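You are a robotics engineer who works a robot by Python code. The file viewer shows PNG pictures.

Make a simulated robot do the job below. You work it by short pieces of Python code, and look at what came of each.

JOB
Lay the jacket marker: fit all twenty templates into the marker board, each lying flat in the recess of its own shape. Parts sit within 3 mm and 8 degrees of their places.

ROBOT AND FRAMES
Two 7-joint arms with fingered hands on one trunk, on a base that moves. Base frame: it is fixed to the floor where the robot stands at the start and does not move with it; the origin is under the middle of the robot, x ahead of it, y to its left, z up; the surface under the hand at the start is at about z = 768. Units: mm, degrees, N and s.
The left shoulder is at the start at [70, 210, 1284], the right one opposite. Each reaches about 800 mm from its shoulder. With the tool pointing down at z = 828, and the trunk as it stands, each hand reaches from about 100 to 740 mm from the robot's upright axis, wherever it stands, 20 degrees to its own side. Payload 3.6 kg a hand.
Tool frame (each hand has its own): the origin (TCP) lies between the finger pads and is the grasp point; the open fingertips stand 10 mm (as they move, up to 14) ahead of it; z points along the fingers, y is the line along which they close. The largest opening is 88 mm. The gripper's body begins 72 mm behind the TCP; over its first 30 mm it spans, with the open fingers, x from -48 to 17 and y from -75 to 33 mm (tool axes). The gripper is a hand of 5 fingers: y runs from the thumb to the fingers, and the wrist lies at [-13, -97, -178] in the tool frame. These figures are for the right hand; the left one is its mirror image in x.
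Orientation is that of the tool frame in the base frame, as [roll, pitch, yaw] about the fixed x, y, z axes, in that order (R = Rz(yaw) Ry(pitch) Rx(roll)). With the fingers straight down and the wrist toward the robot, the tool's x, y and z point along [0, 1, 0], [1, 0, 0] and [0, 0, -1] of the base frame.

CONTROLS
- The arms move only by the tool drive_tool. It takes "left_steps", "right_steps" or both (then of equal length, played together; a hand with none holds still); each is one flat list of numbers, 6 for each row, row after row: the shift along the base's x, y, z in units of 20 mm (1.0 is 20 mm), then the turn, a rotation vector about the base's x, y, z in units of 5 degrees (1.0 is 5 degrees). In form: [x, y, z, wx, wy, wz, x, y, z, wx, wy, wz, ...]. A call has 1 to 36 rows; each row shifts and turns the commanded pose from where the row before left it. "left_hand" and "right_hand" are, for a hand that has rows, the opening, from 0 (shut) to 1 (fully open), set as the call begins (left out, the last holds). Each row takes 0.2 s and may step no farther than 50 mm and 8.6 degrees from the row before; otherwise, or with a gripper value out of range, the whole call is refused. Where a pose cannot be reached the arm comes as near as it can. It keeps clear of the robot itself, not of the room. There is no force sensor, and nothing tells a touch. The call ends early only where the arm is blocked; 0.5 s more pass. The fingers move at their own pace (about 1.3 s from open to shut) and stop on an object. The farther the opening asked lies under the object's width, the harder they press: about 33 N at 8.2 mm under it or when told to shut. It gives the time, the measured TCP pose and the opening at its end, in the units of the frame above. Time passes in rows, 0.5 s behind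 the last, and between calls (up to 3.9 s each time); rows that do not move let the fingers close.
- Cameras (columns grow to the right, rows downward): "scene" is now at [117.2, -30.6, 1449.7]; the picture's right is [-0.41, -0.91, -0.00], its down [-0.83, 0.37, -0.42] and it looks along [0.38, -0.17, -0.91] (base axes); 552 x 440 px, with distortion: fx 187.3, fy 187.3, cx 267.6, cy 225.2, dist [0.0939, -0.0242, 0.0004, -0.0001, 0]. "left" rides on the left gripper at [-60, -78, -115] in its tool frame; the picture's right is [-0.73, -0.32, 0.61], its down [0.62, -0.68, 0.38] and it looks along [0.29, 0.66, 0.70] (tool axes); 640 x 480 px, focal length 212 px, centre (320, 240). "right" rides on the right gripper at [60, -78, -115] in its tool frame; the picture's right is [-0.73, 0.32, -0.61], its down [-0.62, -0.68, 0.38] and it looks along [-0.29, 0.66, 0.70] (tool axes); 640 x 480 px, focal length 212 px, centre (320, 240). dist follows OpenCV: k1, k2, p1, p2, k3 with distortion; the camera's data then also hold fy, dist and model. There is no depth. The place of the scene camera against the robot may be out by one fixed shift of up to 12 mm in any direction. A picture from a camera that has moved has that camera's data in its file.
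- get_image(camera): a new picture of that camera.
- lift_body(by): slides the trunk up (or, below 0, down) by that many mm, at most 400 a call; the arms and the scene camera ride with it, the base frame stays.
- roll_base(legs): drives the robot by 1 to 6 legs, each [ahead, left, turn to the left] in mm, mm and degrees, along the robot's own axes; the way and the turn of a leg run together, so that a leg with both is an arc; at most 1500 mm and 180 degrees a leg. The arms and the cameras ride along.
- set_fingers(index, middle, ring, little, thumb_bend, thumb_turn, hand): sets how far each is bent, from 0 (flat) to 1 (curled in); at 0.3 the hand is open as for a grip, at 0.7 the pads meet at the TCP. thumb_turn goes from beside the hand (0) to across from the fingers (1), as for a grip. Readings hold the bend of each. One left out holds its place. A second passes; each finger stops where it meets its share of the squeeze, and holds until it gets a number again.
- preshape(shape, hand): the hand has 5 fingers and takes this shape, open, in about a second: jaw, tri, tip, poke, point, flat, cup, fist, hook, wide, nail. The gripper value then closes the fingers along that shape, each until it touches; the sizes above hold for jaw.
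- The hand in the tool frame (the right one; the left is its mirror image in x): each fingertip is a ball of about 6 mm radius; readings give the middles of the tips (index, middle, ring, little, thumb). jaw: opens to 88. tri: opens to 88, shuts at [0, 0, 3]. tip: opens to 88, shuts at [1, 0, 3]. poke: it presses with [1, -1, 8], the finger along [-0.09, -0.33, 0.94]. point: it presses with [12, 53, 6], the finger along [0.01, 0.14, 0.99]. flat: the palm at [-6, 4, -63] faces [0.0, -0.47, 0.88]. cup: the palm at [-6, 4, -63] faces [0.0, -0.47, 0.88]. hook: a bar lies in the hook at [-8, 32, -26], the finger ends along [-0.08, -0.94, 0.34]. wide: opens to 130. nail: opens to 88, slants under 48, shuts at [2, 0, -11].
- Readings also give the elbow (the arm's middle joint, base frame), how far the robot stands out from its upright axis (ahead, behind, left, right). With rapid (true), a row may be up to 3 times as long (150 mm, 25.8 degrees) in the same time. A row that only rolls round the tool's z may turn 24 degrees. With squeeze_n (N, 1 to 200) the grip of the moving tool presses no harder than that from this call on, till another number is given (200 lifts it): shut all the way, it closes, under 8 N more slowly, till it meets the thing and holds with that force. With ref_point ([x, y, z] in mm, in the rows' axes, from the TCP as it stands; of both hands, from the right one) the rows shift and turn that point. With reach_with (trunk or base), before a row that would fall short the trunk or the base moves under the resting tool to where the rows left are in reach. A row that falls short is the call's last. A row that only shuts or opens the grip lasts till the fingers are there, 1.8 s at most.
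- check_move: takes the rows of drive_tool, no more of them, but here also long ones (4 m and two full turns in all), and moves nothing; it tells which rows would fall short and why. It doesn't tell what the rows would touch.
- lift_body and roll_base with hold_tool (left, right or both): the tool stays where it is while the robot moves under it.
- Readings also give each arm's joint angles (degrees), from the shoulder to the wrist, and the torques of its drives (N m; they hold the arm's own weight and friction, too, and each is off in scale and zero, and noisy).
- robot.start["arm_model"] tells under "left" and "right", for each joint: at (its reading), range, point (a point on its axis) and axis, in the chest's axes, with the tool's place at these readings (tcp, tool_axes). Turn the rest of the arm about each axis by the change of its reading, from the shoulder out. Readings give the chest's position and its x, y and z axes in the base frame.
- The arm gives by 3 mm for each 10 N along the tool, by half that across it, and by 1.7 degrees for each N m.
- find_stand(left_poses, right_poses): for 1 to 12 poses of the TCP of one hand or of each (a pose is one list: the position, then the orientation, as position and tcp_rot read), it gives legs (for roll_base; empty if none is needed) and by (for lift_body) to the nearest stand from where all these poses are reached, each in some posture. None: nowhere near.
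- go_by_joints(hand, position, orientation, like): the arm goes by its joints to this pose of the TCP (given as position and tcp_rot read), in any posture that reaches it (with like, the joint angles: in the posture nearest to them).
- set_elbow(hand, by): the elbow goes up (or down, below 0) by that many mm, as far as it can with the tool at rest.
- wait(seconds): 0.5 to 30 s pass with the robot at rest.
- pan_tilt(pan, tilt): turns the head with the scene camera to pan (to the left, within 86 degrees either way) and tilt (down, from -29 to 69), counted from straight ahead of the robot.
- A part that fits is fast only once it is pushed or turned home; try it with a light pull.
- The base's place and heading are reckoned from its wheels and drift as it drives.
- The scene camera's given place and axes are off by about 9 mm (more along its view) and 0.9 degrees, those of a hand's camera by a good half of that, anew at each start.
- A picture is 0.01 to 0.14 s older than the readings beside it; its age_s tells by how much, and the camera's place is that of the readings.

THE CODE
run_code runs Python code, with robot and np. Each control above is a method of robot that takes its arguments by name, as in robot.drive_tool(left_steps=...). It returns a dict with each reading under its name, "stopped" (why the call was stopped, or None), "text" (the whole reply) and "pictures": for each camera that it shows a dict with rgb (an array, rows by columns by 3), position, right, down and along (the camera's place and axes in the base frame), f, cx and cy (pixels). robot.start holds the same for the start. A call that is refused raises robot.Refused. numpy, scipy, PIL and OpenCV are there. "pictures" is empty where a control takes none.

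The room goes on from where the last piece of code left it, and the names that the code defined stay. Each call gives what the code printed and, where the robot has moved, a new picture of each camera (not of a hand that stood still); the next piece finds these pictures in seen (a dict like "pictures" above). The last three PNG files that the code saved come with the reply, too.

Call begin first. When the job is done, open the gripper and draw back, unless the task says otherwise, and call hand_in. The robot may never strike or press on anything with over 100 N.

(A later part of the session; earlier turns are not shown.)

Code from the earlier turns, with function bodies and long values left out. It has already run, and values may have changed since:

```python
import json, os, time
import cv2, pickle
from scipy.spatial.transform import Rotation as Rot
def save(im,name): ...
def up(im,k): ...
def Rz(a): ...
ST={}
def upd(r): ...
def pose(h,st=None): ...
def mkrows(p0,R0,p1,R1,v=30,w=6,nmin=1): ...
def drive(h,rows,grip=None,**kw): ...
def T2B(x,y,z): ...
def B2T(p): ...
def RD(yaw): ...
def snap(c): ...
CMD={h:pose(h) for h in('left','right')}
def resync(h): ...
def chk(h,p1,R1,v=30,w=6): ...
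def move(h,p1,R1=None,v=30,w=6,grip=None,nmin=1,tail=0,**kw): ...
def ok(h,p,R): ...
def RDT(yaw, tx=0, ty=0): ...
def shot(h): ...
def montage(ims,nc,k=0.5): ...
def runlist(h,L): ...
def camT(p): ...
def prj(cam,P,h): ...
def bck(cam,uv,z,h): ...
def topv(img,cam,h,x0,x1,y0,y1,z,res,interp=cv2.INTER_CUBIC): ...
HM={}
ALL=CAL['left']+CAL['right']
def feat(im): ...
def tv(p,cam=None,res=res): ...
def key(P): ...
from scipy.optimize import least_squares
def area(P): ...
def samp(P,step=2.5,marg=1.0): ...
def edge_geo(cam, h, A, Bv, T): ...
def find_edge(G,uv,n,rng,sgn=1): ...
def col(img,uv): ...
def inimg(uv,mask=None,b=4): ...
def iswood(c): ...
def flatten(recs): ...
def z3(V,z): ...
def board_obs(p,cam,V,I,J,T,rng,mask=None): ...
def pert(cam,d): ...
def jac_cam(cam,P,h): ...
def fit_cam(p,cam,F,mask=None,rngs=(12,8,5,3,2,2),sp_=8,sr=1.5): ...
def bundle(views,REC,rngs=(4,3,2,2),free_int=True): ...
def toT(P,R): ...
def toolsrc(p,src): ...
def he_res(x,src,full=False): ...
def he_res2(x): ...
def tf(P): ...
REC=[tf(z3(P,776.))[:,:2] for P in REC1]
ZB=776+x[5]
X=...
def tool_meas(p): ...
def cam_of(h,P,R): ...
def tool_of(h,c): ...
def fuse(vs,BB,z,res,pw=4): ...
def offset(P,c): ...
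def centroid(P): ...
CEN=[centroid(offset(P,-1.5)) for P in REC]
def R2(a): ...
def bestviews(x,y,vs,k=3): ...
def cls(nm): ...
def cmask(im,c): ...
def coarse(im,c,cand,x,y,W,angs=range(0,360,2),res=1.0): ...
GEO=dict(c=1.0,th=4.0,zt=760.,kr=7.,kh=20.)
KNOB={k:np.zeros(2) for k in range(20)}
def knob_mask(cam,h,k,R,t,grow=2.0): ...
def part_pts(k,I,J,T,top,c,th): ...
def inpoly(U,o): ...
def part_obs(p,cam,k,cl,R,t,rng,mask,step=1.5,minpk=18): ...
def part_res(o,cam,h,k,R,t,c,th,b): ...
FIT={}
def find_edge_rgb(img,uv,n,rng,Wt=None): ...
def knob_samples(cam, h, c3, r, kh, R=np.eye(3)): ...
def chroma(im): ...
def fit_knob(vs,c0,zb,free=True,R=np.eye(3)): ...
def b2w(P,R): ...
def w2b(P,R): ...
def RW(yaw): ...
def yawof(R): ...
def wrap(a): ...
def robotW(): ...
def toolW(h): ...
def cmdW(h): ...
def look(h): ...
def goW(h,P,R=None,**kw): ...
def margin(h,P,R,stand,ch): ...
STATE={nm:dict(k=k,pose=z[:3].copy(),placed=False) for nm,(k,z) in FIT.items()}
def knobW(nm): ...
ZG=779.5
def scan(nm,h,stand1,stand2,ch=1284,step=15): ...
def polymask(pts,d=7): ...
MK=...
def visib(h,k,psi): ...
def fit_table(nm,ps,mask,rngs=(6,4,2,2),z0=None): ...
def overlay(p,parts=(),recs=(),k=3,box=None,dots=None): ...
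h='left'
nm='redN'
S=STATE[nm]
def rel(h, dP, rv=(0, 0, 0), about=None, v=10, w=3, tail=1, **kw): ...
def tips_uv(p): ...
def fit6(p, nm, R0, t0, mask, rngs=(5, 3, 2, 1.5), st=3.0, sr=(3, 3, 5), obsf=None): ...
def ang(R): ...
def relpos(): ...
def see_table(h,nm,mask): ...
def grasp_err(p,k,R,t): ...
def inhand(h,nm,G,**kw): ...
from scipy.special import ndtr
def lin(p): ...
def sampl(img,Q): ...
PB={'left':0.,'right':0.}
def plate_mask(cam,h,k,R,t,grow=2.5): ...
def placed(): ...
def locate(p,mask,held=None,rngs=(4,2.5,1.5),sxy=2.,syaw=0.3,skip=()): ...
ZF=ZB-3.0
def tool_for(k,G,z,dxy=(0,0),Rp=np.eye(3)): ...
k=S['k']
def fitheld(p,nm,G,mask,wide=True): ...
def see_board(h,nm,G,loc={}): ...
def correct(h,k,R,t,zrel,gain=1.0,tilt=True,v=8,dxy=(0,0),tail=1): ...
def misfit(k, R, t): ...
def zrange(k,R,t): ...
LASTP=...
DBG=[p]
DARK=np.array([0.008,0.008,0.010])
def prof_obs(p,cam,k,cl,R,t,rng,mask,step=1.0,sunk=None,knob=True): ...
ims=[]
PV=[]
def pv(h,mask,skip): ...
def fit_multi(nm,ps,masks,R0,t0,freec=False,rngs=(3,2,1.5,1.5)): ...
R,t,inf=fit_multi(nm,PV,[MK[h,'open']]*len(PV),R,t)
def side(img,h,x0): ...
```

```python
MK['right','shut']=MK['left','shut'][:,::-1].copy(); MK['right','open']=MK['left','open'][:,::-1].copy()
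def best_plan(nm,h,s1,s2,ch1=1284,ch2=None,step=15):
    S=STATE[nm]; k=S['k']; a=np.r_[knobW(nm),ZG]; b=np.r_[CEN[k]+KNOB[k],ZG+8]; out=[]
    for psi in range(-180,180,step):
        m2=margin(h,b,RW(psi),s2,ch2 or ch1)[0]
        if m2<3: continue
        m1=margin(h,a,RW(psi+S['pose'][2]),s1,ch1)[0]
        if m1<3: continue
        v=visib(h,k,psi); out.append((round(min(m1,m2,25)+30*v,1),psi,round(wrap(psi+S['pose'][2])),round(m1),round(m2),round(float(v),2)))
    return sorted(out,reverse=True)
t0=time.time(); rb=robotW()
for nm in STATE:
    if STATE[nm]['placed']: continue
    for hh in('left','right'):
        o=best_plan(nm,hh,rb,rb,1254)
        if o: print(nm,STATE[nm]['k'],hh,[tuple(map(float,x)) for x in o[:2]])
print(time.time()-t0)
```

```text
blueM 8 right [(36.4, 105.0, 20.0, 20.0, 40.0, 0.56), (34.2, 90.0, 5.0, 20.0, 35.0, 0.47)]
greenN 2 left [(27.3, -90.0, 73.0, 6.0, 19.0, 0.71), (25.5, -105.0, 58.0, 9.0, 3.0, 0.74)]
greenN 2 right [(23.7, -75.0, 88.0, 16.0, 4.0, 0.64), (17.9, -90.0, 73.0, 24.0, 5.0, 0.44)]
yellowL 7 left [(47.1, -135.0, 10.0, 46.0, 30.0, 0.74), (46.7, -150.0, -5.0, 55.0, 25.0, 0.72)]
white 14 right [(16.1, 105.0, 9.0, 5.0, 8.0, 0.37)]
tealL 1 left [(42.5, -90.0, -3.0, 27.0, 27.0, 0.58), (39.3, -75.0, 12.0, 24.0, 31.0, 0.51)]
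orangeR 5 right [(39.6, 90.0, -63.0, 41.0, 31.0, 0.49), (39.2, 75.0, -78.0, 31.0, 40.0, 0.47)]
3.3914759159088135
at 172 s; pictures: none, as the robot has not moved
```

```python
GEO['c']=0.58
class Stop(Exception): pass
def okW(h,P,R): return ok(h,*w2b(np.array(P,float),R))
def yaw_path(h,P,R,sign):
    # rows from the commanded pose to P,R, turning about the vertical the chosen way round
    P0,R0=cmdW(h); d=wrap(yawof(R)-yawof(R0))
    if sign*d<0: d+=360*sign
    n=int(max(1,np.ceil(abs(d)/80))); out=[]
    tilt0=R0@RW(yawof(R0)).T
    for i in range(1,n): out.append((P0+(np.array(P)-P0)*i/n,Rz(np.radians(d*i/n))@R0))
    return out+[(np.array(P,float),R)]
def path_ok(h,way):
    cur=CMD[h]; rows=[]
    for P,R in way:
        nx=w2b(P,R); rows+=mkrows(*cur,*nx,60,14); cur=nx
    r=robot.check_move(**{h+'_steps':[float(x) for row in rows[:36] for x in row]})
    return 'every row is in reach' in r['text'],r['text'].split('\n')[0]
def travel(h,P,R,then=(),v=25,w=6,joints=False,grip=None):
    P=np.array(P,float); d=wrap(yawof(R)-yawof(cmdW(h)[1])); sg=1 if d>=0 else -1; msg=''
    for sign in(sg,-sg):
        if sign!=sg and abs(d)<60: break
        way=yaw_path(h,P,R,sign); good,m=path_ok(h,way+list(then)); msg+=m+'\n'
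        if good:
            for i,(a,b) in enumerate(way):
                r=goW(h,a,b,v=v,w=w,tail=2 if i==len(way)-1 else 0,grip=grip if i==0 else None)
                if r.get('bad'): raise Stop('travel fell short')
            return
    raise Stop('no straight way: '+msg)
def by_joints(h,P,R):
    rb=robotW(); m,q=margin(h,np.array(P,float),R,rb,ST['chest position'][2]); Pb,Rb=w2b(np.array(P,float),R)
    kw=dict(like=[float(x) for x in q]) if q is not None else {}
    upd(robot.go_by_joints(hand=h,position=[float(x) for x in Pb],orientation=[float(x) for x in Rot.from_matrix(Rb).as_euler('xyz',degrees=True)],**kw)); resync(h)
    print('by joints',ST[h+'_joint angles'],(toolW(h)[0]-P).round(1))
def see_table(h,nm,mask):
    S=STATE[nm]; p=look(h); R0,t0=Rz(np.radians(S['pose'][2])),np.r_[S['pose'][:2],GEO['zt']]; best=None
    for rngs in((4,3,2,1.5),(12,9,6,4,3,2,1.5)):
        R,t,inf=fit6(p,nm,R0,t0,mask,obsf=prof_obs,rngs=rngs,st=np.array([4,4,0.25]),sr=(0.05,0.05,4))
        if best is None or inf['fr']*inf['n']>best[2]['fr']*best[2]['n']: best=(R,t,inf)
        if inf['fr']>0.8: break
    R,t,inf=best; print(' table',nm,t.round(1),round(ang(R)[2],1),inf['n'],inf['fr'],inf['e'])
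    global LASTP; LASTP=p; p['fit']=(S['k'],R,t,inf)
    if inf['fr']<0.6 or inf['n']<25: raise Stop('poor table fit')
    S['pose']=np.r_[t[:2],ang(R)[2]]
    return p,R,t,inf
def show(p=None,name='a.png',k=4):
    p=p or LASTP; kk,R,t,inf=p['fit']; box=(235,185,445,395) if p['cam']=='left' else (190,175,400,385)
    im=np.hstack([overlay(p,[(kk,R,t)],[kk],k=k,box=box,dots=inf.get('q')),overlay(p,k=k,box=box)])
    if name: save(im,name)
    return im
HELD={}
def pick(h,nm,yaw,sq=12):
    S=STATE[nm];k=S['k']; mk=MK[h,'open']
    travel(h,np.r_[knobW(nm),835],RW(yaw),then=[(np.r_[knobW(nm),ZG-2],RW(yaw))],grip=0.36)
    p,R,t,inf=see_table(h,nm,mk); d=grasp_err(p,k,R,t)
    rv=np.degrees(Rot.from_matrix(RW(yaw)@p['tool0'][1].T).as_rotvec()); rel(h,d+[0,0,18],rv,v=15)
    p,R,t,inf=see_table(h,nm,mk); d=grasp_err(p,k,R,t)
    if np.abs(d[:2]).max()>4: rel(h,[d[0],d[1],0]); d[:2]=0
    rel(h,d+[0,0,1],v=6)
    for i in range(4):
        p,R,t,inf=see_table(h,nm,mk); d=grasp_err(p,k,R,t)
        if np.abs(d[:2]).max()<1.0 and abs(d[2])<1.5 or i==3: break
        rel(h,d*0.75,v=5)
    print(' grasp err',d.round(1))
    if np.abs(d).max()>2.5: raise Stop('not centred')
    Pm,Rm=p['tool0']; G=(Rm.T@R,Rm.T@(t-Pm))
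    drive(h,[[0]*6],grip=0,squeeze_n=sq); upd(robot.wait(seconds=1.0))
    rel(h,[0,0,12],v=5,tail=0); rel(h,[0,0,45],v=15,tail=4)
    p=look(h); R,t,inf,G2=fitheld(p,nm,G,MK[h,'shut']); p['fit']=(k,R,t,inf); global LASTP; LASTP=p
    print(' held: width',ST[h+'_gripper_width'],'tilt',ang(R@Rz(-np.radians(S['pose'][2]))).round(1),'G',G[1].round(1),G2[1].round(1),inf['n'],inf['fr'],inf['e'])
    HELD[h]=(nm,G2)
    if inf['fr']<0.6: raise Stop('poor in-hand fit')
def fitheld(p,nm,G,mask,wide=True,sr=(2,2,3),st=1.5):
    h=p['cam']; Pm,Rm=tool_of(h,p['c']); R0,t0=Rm@G[0],Pm+Rm@G[1]
    R,t,inf=fit6(p,nm,R0,t0,mask,obsf=prof_obs,rngs=(3,2,1.5,1.5),st=st,sr=sr)
    if inf['fr']<0.85 and wide:
        for rngs in((6,4,3,2,1.5,1.5),(12,10,8,6,4,3,2,1.5)):
            R2_,t2,inf2=fit6(p,nm,R0,t0,mask,obsf=prof_obs,rngs=rngs,st=2,sr=(4,4,8))
            if inf2['fr']>inf['fr']+0.04: R,t,inf=R2_,t2,inf2
            if inf['fr']>0.85: break
    return R,t,inf,(Rm.T@R,Rm.T@(t-Pm))
def see_board(h,loc={},**kw):
    global LASTP
    nm,G=HELD[h]; p=look(h); k=STATE[nm]['k']; Pm,Rm=p['tool0']
    li=locate(p,MK[h,'shut'],(k,Rm@G[0],Pm+Rm@G[1]),**loc); Pm,Rm=tool_of(h,p['c'])
    R,t,inf,G2=fitheld(p,nm,G,MK[h,'shut'],**kw); p['fit']=(k,R,t,inf); p['li']=li; LASTP=p
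    err=np.r_[t-np.r_[CEN[k],ZF],ang(R)]
    print(' err',err.round(2),'mis',round(misfit(k,R,t),2),'z',np.round(zrange(k,R,t),1),'| loc',li['n'],li['e'],li.get('d'),'| part',inf['n'],inf['fr'],inf['e'],'dG',(G2[1]-G[1]).round(1),ang(Rm@G2[0]@G[0].T@Rm.T).round(1))
    if inf['fr']<0.55 or li['n']<40 or li['e']>0.4: raise Stop('poor fit over board')
    HELD[h]=(nm,G2); return R,t,err
def above(h,z=815):
    nm,G=HELD[h]; k=STATE[nm]['k']; Pt,Rt=tool_for(k,G,z)
    travel(h,Pt,Rt,then=[(Pt-[0,0,z-ZF+2],Rt)],v=20,w=5)
    return see_board(h,loc=dict(rngs=(8,5,3,2,1.5),sxy=4,syaw=0.5))
h='left'; pick(h,'yellowL',10); show()
```

```text
table yellowL [427.4 287.  760. ] 144.6 180 1.0 0.05
 table yellowL [427.7 286.9 760.6] 144.7 161 1.0 0.06
 table yellowL [427.2 286.5 759.7] 144.6 112 1.0 0.05
 table yellowL [428.  286.8 760.5] 144.7 119 1.0 0.06
 grasp err [-0.5  0.4 -0.6]
 held: width 2.8 tilt [-0.6  3.4 -4.3] G [-5.   3.  19.9] [-5.3  4.1 20.4] 159 0.99 0.09
at 183 s; pictures: scene, left, a.png
```

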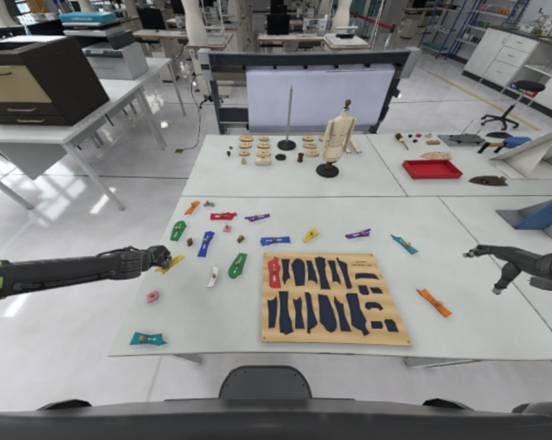

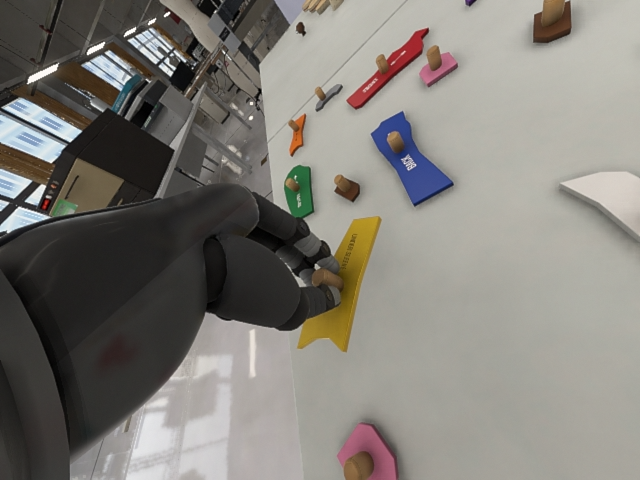

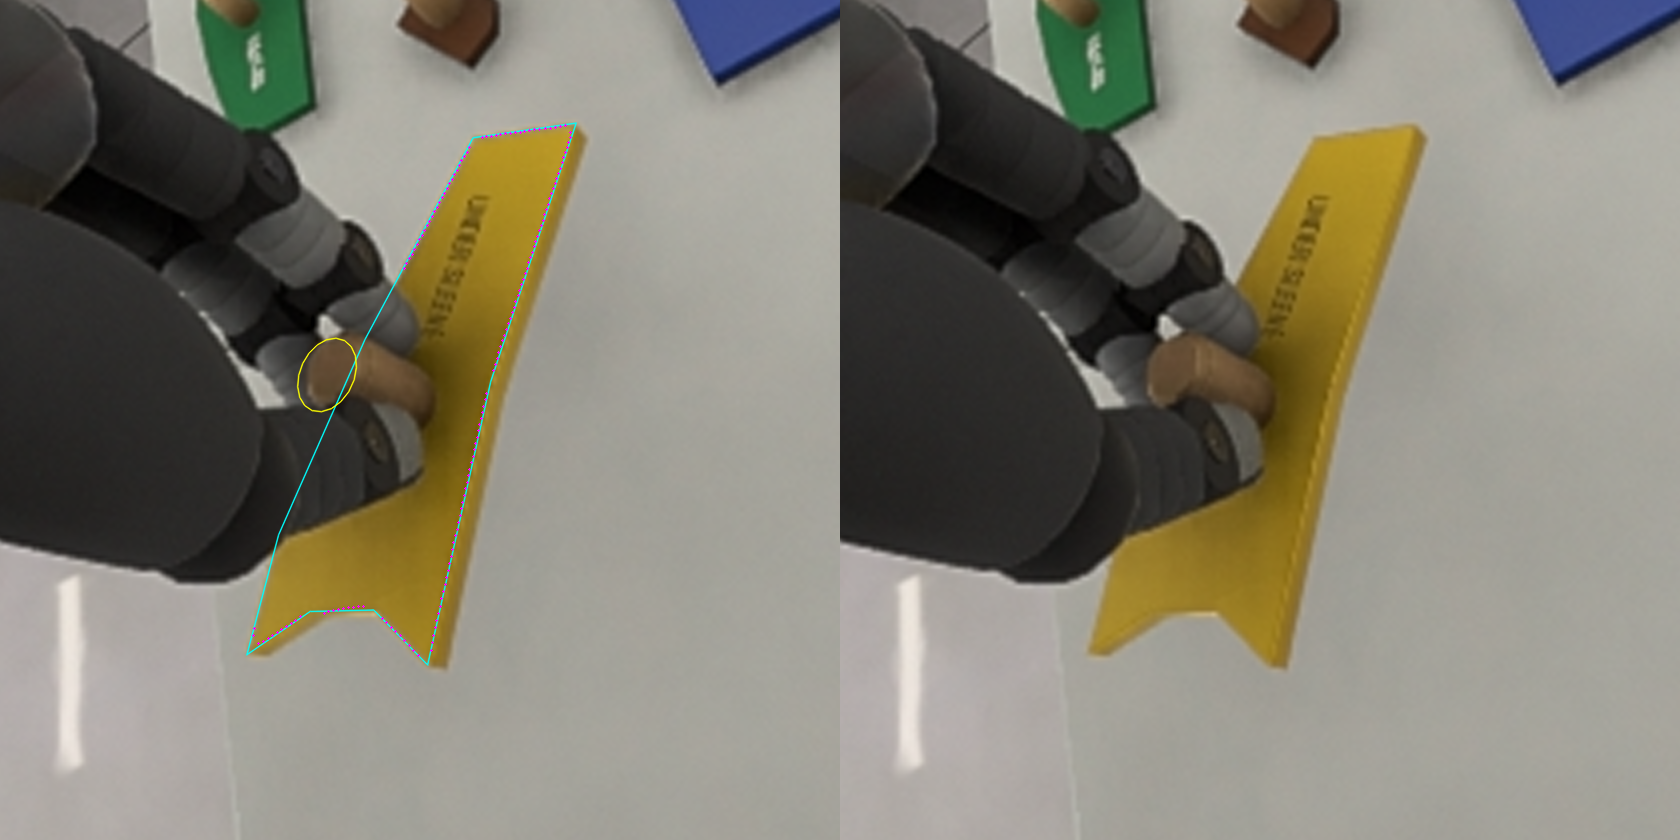

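```python
def corr(h,R,t,zrel,gain=1.0,tiltgain=1.0,v=8,dxy=(0,0)):
    k=STATE[HELD[h][0]]['k']; a=ang(R); rv=-np.array([a[0]*tiltgain,a[1]*tiltgain,a[2]*gain]); d=np.r_[CEN[k]+dxy,ZF+zrel]-t; d[:2]*=gain
    d=d+(Rot.from_rotvec(np.radians(rv)).as_matrix()-np.eye(3))@(LASTP['tool'][0]-t)
    return rel(h,d,rv,v=v,tail=1)
def hover(h,R,t,zh=5.5,n=6,tol=-0.1):
    k=STATE[HELD[h][0]]['k']
    for i in range(n):
        corr(h,R,t,zh,gain=0.8,tiltgain=0.5 if np.abs(ang(R)[:2]).max()>0.8 else 0); R,t,err=see_board(h,sr=(0.3,0.3,3))
        if misfit(k,R,t)<tol and t[2]-ZF<zh+1.5: break
    return R,t
def flatfit(p,nm,zrel,mask,R,t):
    # fit with the plate held level at a given height
    k=STATE[nm]['k']; C=p['c'][1]; top=t+[0,0,5]; t0=C+(top-C)*(ZF+zrel+5-C[2])/(top[2]-C[2])-[0,0,5]
    R,t,inf=fit6(p,nm,Rz(np.radians(ang(R)[2])),t0,mask,obsf=prof_obs,rngs=(2,1.5,1.5),st=np.array([2,2,0.003]),sr=(0.003,0.003,2))
    return R,t,inf
def seated(h,R,t):
    nm=HELD[h][0]; k=STATE[nm]['k']; R0,t0,i0=flatfit(LASTP,nm,0,MK[h,'shut'],R,t)
    ms=misfit(k,R0,t0); good=t[2]-ZF<1.3 and zrange(k,R,t)[1]<2.2 and ms<0.45 and i0['fr']>0.75
    print('  as seated:',(t0[:2]-CEN[k]).round(2),round(ang(R0)[2],2),'mis',round(ms,2),i0['fr'],i0['e'],'->',good); return good
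def descend(h):
    R,t,err=above(h)
    corr(h,R,t,28,v=12); R,t,err=see_board(h)
    corr(h,R,t,11,v=8); R,t,err=see_board(h)
    R,t=hover(h,R,t)
    return press(h,R,t)
def press(h,R,t):
    rel(h,[0,0,-(t[2]-ZF+1.0)],v=2.2,tail=1); R,t,err=see_board(h)
    return R,t,seated(h,R,t)
def release(h):
    nm=HELD[h][0]; S=STATE[nm]; k=S['k']
    drive(h,[[0]*6],grip=0.25); rel(h,[0,0,10],v=5,tail=0); rel(h,[0,0,22],v=11,tail=2)
    S.update(placed=True,R=np.eye(3),t=np.r_[CEN[k],ZF]); del HELD[h]
    return verify(h,nm)
def verify(h,nm):
    global LASTP
    S=STATE[nm]; k=S['k']; p=look(h); li=locate(p,MK[h,'open']|plate_mask(p['c'],h,k,np.eye(3),np.r_[CEN[k],ZF]),skip=[nm])
    R,t,inf=fit6(p,nm,np.eye(3),np.r_[CEN[k],ZF],MK[h,'open'],obsf=prof_obs,rngs=(4,3,2,1.5,1.5),st=2,sr=(2,2,2)); p['fit']=(k,R,t,inf); LASTP=p
    R0,t0,i0=flatfit(p,nm,0,MK[h,'open'],R,t)
    print(' released',nm,'free fit',np.r_[t-np.r_[CEN[k],ZF],ang(R)].round(2),inf['fr'],inf['e'],'| flat',(t0[:2]-CEN[k]).round(2),round(ang(R0)[2],2),'mis',round(misfit(k,R0,t0),2),i0['fr'],i0['e'],'| loc',li['n'],li['e'])
    S.update(R=R0,t=np.r_[t0[:2],ZF],pose=np.r_[t0[:2],ang(R0)[2]]); S['pic']=p
    return misfit(k,R0,t0)<0.45 and i0['fr']>0.8
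R,t,good=descend(h); show()
```

```text
err [ 0.89 -2.5  46.14  1.52  0.45  0.23] mis 1.92 z [45.3 46.9] | loc 463 0.13 [ 0.8  0.6 -0.4] | part 132 0.81 0.16 dG [-0.4 -0.3 -0.7] [ 1.6  0.2 -0. ]
 err [-0.2   0.44 26.86 -0.32  0.33 -0.61] mis 0.41 z [26.5 27.2] | loc 422 0.13 [ 0.2  0.7 -0.2] | part 150 0.94 0.08 dG [0.1 0.4 0.5] [-0.5  0.5 -0.4]
 err [-0.55  2.17 12.63 -0.09 -0.15  0.47] mis 1.98 z [12.5 12.8] | loc 352 0.15 [ 0.5 -0.1 -0.1] | part 151 0.92 0.11 dG [-0.  -0.1 -0.2] [ 0.1 -0.1  0.3]
 err [-0.56 -0.39  4.77  0.12 -0.18  0.73] mis 0.49 z [4.6 4.9] | loc 339 0.15 [ 0.2  0.3 -0.2] | part 151 0.92 0.1 dG [0.2 0.3 0.4] [ 0.1 -0.1  0.7]
 err [-0.59 -0.17  4.81  0.22 -0.23  0.41] mis 0.18 z [4.6 5. ] | loc 341 0.14 [ 0.7  0.1 -0.2] | part 153 0.95 0.1 dG [0. 0. 0.] [ 0.1 -0.1  0. ]
 err [-0.63 -0.75  6.53  0.19 -0.4   0.01] mis 0.27 z [6.2 6.9] | loc 352 0.14 [ 0.9 -0.1 -0.1] | part 147 0.87 0.09 dG [-0.1 -0.1 -0.3] [-0.1 -0.2  0.1]
 err [ 0.23 -0.93  5.77  0.11 -0.42 -0.  ] mis 0.38 z [5.4 6.1] | loc 344 0.14 [ 0.4 -0.2  0.4] | part 147 0.89 0.09 dG [ 0. -0.  0.] [-0.  -0.1  0.1]
 err [ 0.51  1.19  5.15  0.26 -0.51  0.05] mis 0.7 z [4.7 5.6] | loc 344 0.13 [-0.2 -0.4 -0.2] | part 158 0.99 0.1 dG [0.  0.1 0.1] [ 0.1 -0.  -0. ]
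 err [ 0.18  1.22  5.54  0.48 -0.47  0.04] mis 0.64 z [5.1 6. ] | loc 342 0.13 [-0.3 -0.3 -0. ] | part 157 0.97 0.09 dG [-0.1 -0.  -0.1] [ 0.2 -0.   0. ]
 err [ 0.13  0.6  -0.24 -0.61 -0.33  0.3 ] mis 0.21 z [-0.7  0.2] | loc 317 0.13 [ 0.6 -0.6  0.2] | part 160 1.0 0.11 dG [-0.2 -0.1 -0.2] [-1.1  0.2  0.3]
  as seated: [0.12 0.82] 0.1 mis 0.29 0.99 0.18 -> True
at 197 s; pictures: scene, left, a.png
```

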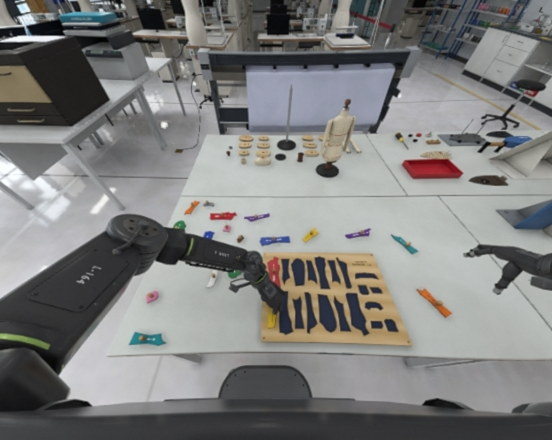

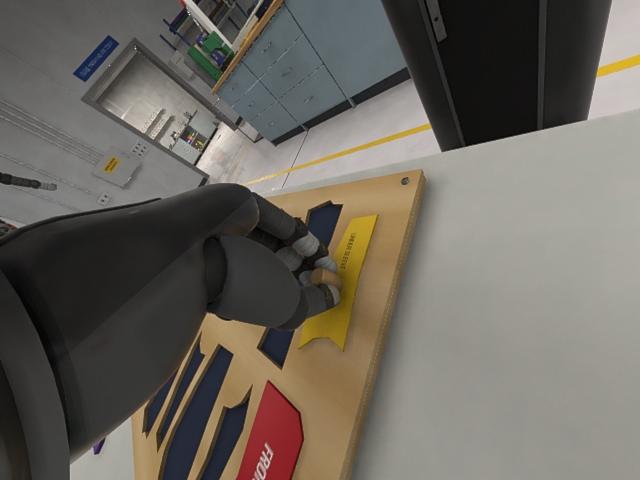

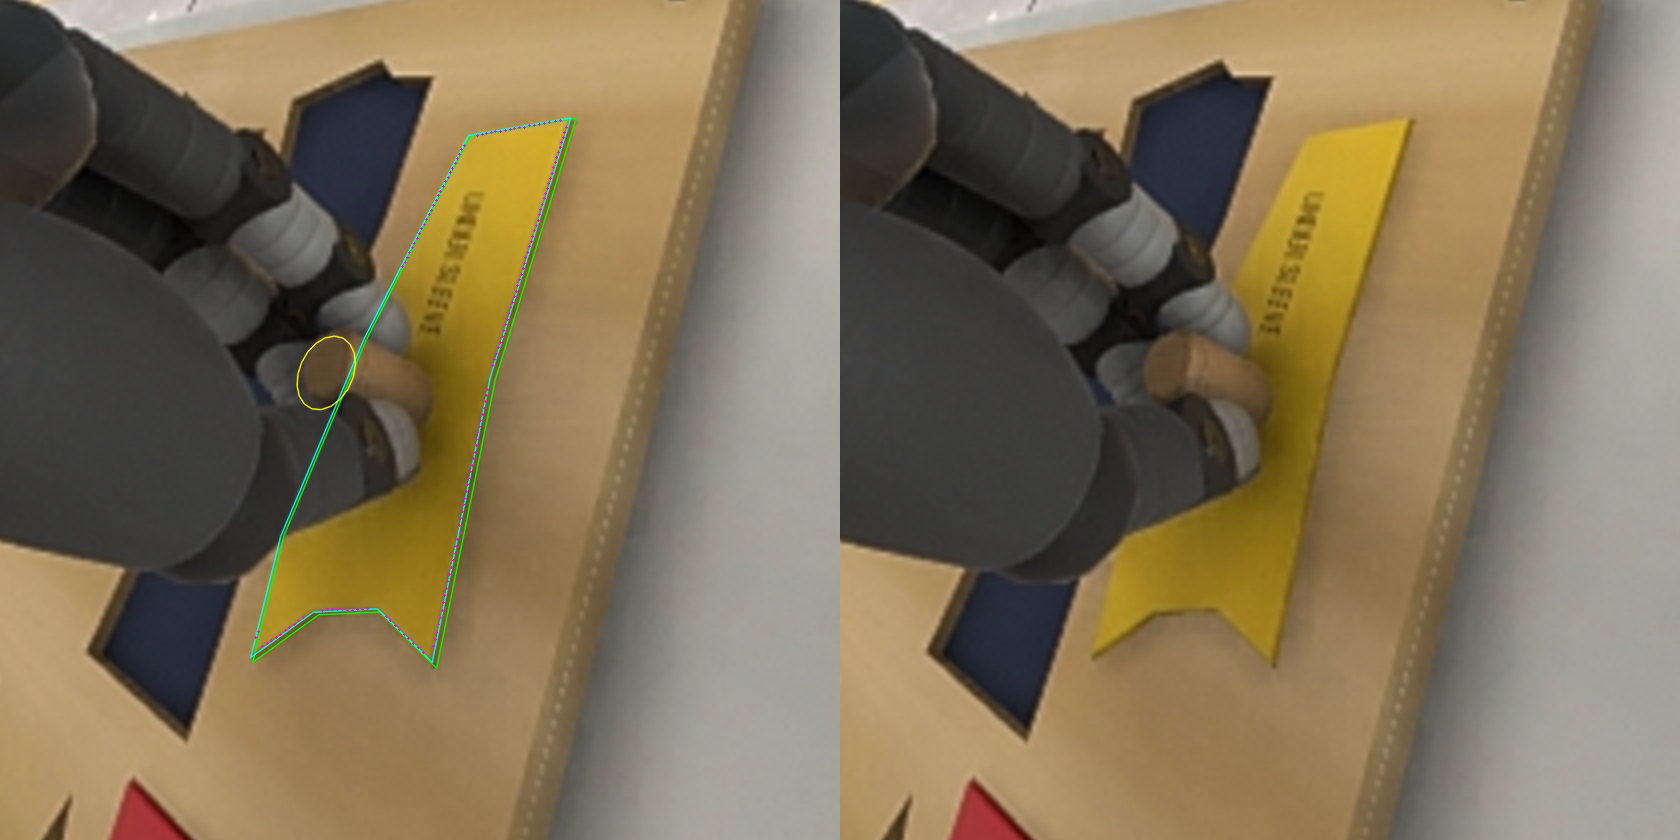

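```python
print(release(h)); show(name='a.png',k=3)
def hover(h,R,t,zh=5.5,n=6,tol=0.1):
    k=STATE[HELD[h][0]]['k']
    for i in range(n):
        corr(h,R,t,zh,gain=0.7,tiltgain=0.5 if np.abs(ang(R)[:2]).max()>0.8 else 0); R,t,err=see_board(h,sr=(0.3,0.3,3))
        if misfit(k,R,t)<tol+0.07*i and t[2]-ZF<zh+1.5: break
    return R,t
def rise(h,z=845):
    P,R=cmdW(h)
    if P[2]<z-2: goW(h,[P[0],P[1],z],R,v=15)
rise(h); pick(h,'tealL',-8); R,t,good=descend(h); show(name='b.png',k=3)
```

```text
released yellowL free fit [-0.52  0.51 -0.22 -0.67 -0.16  0.04] 1.0 0.11 | flat [-0.52  0.71] -0.04 mis 0.19 1.0 0.13 | loc 403 0.14
True
 table tealL [196.4 294.5 760.2] 87.0 171 1.0 0.06
 table tealL [196.7 294.3 760.2] 87.0 130 1.0 0.06
 table tealL [197.4 293.6 760.6] 87.1 120 1.0 0.07
 grasp err [-0.2  0.  -0.4]
 held: width 5.9 tilt [0.1 2.9 2.2] G [-7.4  1.2 19.7] [-7.4  0.7 19.2] 139 1.0 0.08
 err [ 0.5   0.2  43.96  1.35  0.62  2.2 ] mis 1.57 z [43.  44.9] | loc 1037 0.14 [ 1.   0.3 -0.4] | part 124 0.88 0.1 dG [ 0.4 -0.3  0. ] [1.3 0.4 2.2]
 err [ 1.05 -0.03 28.04  0.28  0.24  0.47] mis 0.62 z [27.7 28.4] | loc 958 0.14 [-0.2  0.6 -0.4] | part 138 0.99 0.14 dG [ 0.2 -0.1 -0. ] [0.2 0.4 0.2]
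 err [-1.49  0.38 11.5  -2.25 -0.82 -1.98] mis 2.31 z [10.3 12.9] | loc 883 0.15 [ 0.7 -0.8  0.4] | part 132 0.92 0.08 dG [-0.2  0.   0.2] [-2.1 -0.6 -1.9]
 err [-0.11  0.04  6.32 -1.45 -0.26 -1.06] mis 0.6 z [5.7 7. ] | loc 898 0.15 [ 0.6  0.4 -0.3] | part 137 0.97 0.06 dG [ 0.1  0.1 -0. ] [-0.2 -0.1 -0. ]
 err [ 0.56 -0.37  4.99  0.14 -1.44  0.09] mis -0.01 z [3.3 6.2] | loc 913 0.15 [ 0.6  0.5 -0.3] | part 133 0.99 0.05 dG [0.7 0.4 0.1] [ 1.  -1.3  0.3]
 err [ 0.44 -0.93 -0.17  0.09 -0.76  0.25] mis 0.58 z [-1.1  0.5] | loc 896 0.16 [ 0.4  0.4 -0.2] | part 131 0.96 0.06 dG [-0.2  0.  -0.1] [-0.1  0.7  0.1]
  as seated: [ 0.49 -0.83] -0.24 mis 0.38 0.95 0.12 -> True
at 226 s; pictures: scene, left, a.png, b.png
```

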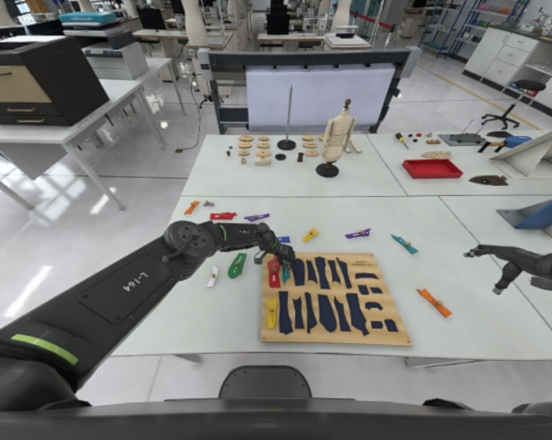

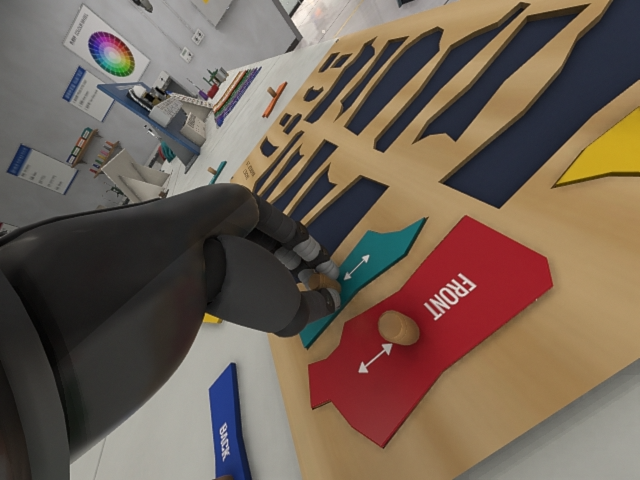

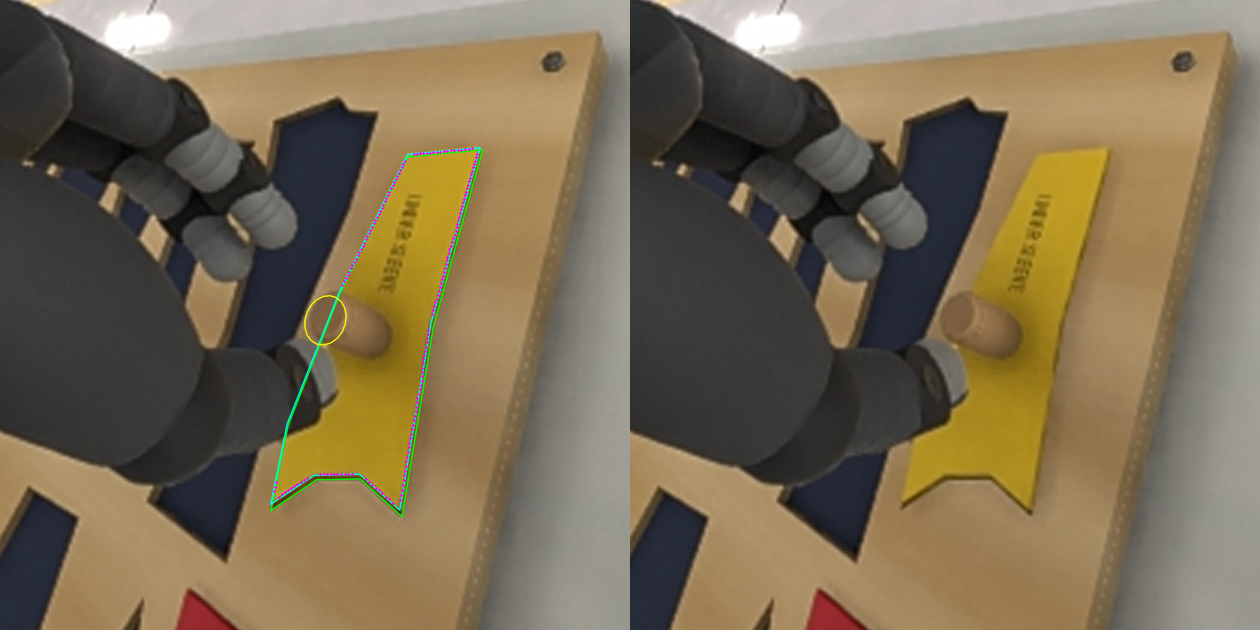

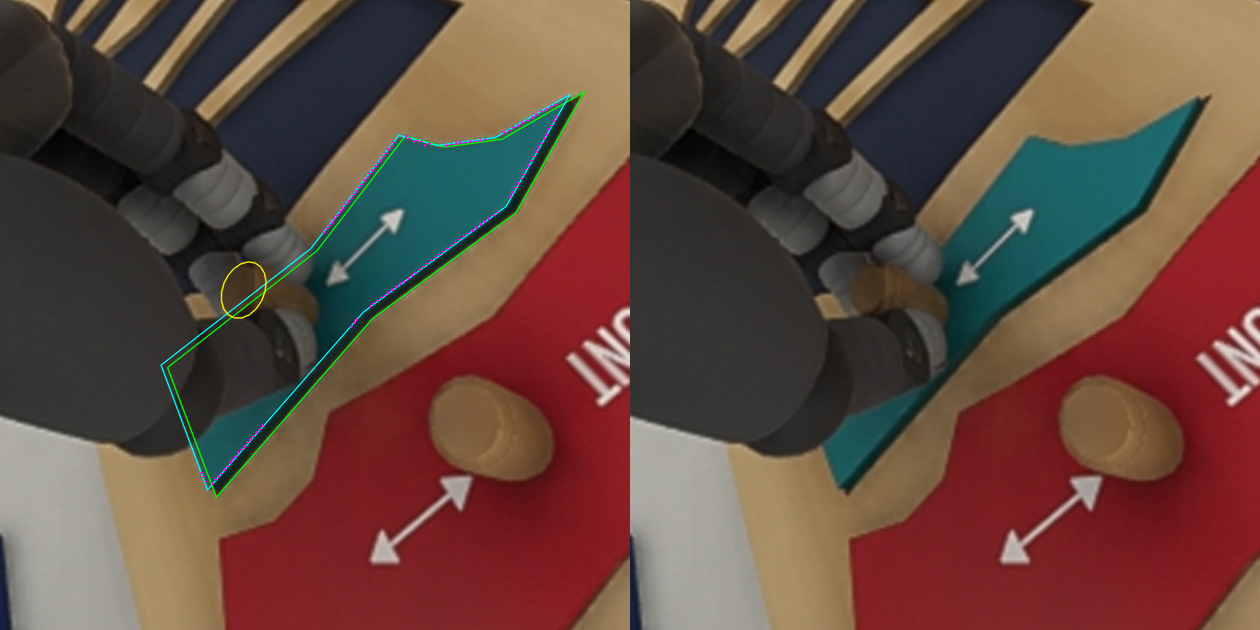

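```python
def centre(h,R,t):
    nm=HELD[h][0];k=STATE[nm]['k']; R0,t0,i0=flatfit(LASTP,nm,0,MK[h,'shut'],R,t)
    if misfit(k,R0,t0)>0.1:
        rel(h,np.r_[(CEN[k]-t0[:2]),0],(0,0,-ang(R0)[2]),v=2); R,t,err=see_board(h); return R,t,seated(h,R,t)
    return R,t,True
R,t,good=centre(h,R,t)
if good:
    print(release(h)); im1=show(name=None,k=3)
    rise(h,830); travel(h,[440,-130,830],RW(10)); print(verify(h,'tealL')); save(im1,'a.png'); save(overlay(LASTP,[LASTP['fit'][:3]],[1],k=3,box=(250,130,600,450)),'b.png')
```

```text
err [-0.31 -0.19 -0.15  0.08 -0.8   0.3 ] mis 0.03 z [-1.1  0.5] | loc 899 0.15 [ 0.3 -0.2  0.2] | part 135 0.99 0.07 dG [0.  0.  0.1] [0. 0. 0.]
  as seated: [-0.28 -0.09] -0.23 mis -0.25 0.98 0.12 -> True
 released tealL free fit [-0.27 -0.19 -0.64 -0.63 -1.35  0.29] 0.99 0.1 | flat [-0.3   0.24] -0.36 mis 0.12 0.99 0.15 | loc 970 0.14
True
 released tealL free fit [-0.17  0.43 -0.26 -0.9   0.13 -0.2 ] 1.0 0.11 | flat [-0.22  0.44] -0.2 mis 0.12 1.0 0.2 | loc 329 0.15
True
at 236 s; pictures: scene, left, a.png, b.png
```

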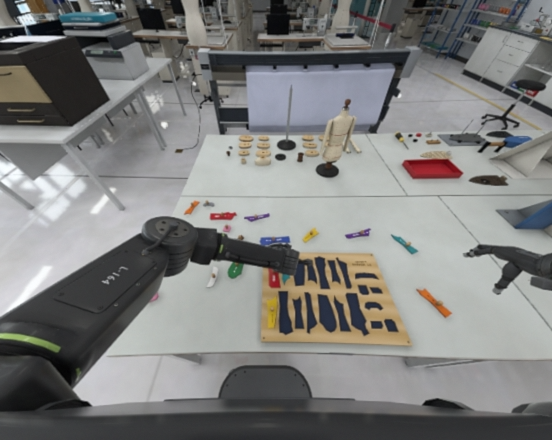

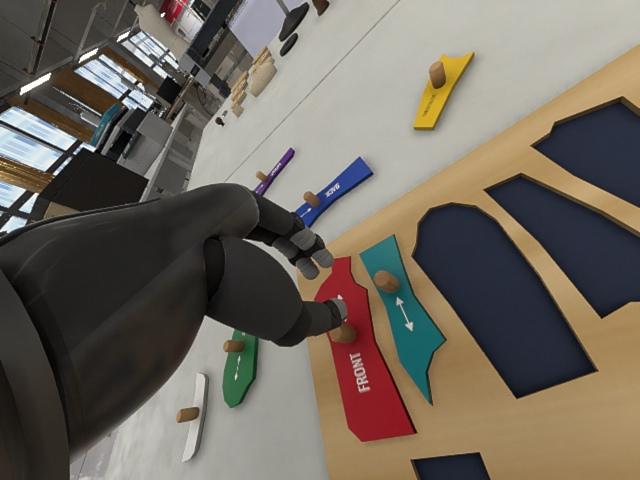

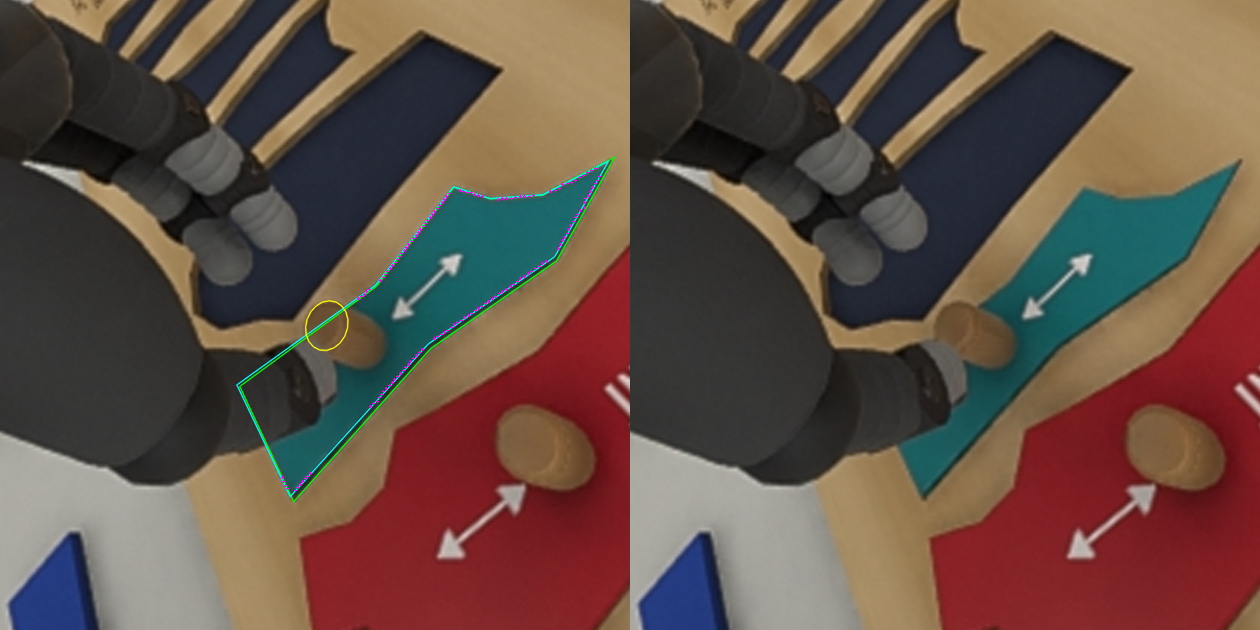

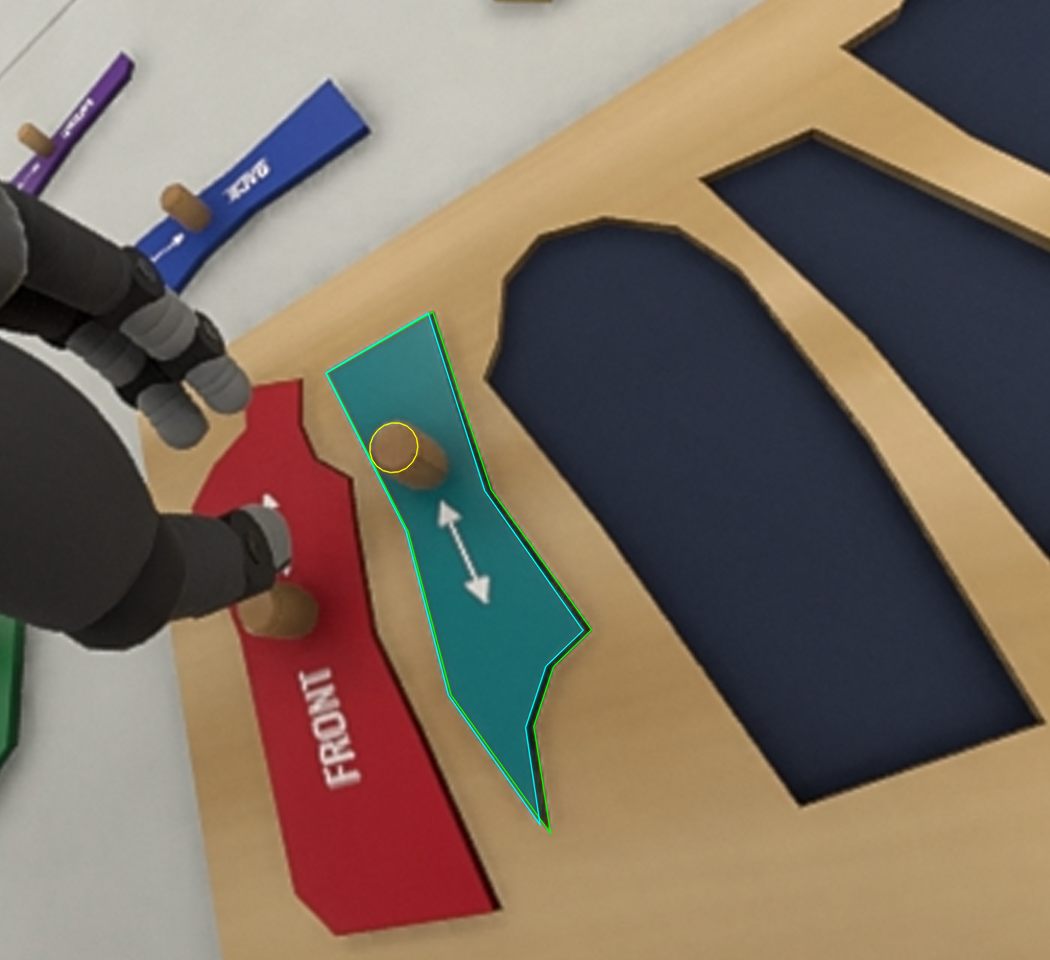

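```python
rise('left',900); travel('left',[330,200,950],RW(-20))
upd(robot.preshape(shape='tri',hand='right')); ims=[]
for g,key_ in((0.05,'shut'),(0.25,'open'),(0.36,'open')):
    drive('right',[[0]*6]*2,grip=g); im=snap('right')['rgb'].copy(); cs,_=cv2.findContours(MK['right',key_],cv2.RETR_EXTERNAL,cv2.CHAIN_APPROX_NONE); cv2.drawContours(im,cs,-1,(255,0,0),1)
    ims.append(up(im[170:380,260:470],3))
save(np.hstack(ims),'a.png'); print(ST['right_fingertips'])
```

```text
[[7.1, 22.1, 2.0], [-6.5, 22.8, 2.9], [-20.9, -5.9, -46.8], [-30.1, -7.3, -51.7], [-0.2, -22.9, 3.0]]
at 246 s; pictures: scene, right, left, a.png
```

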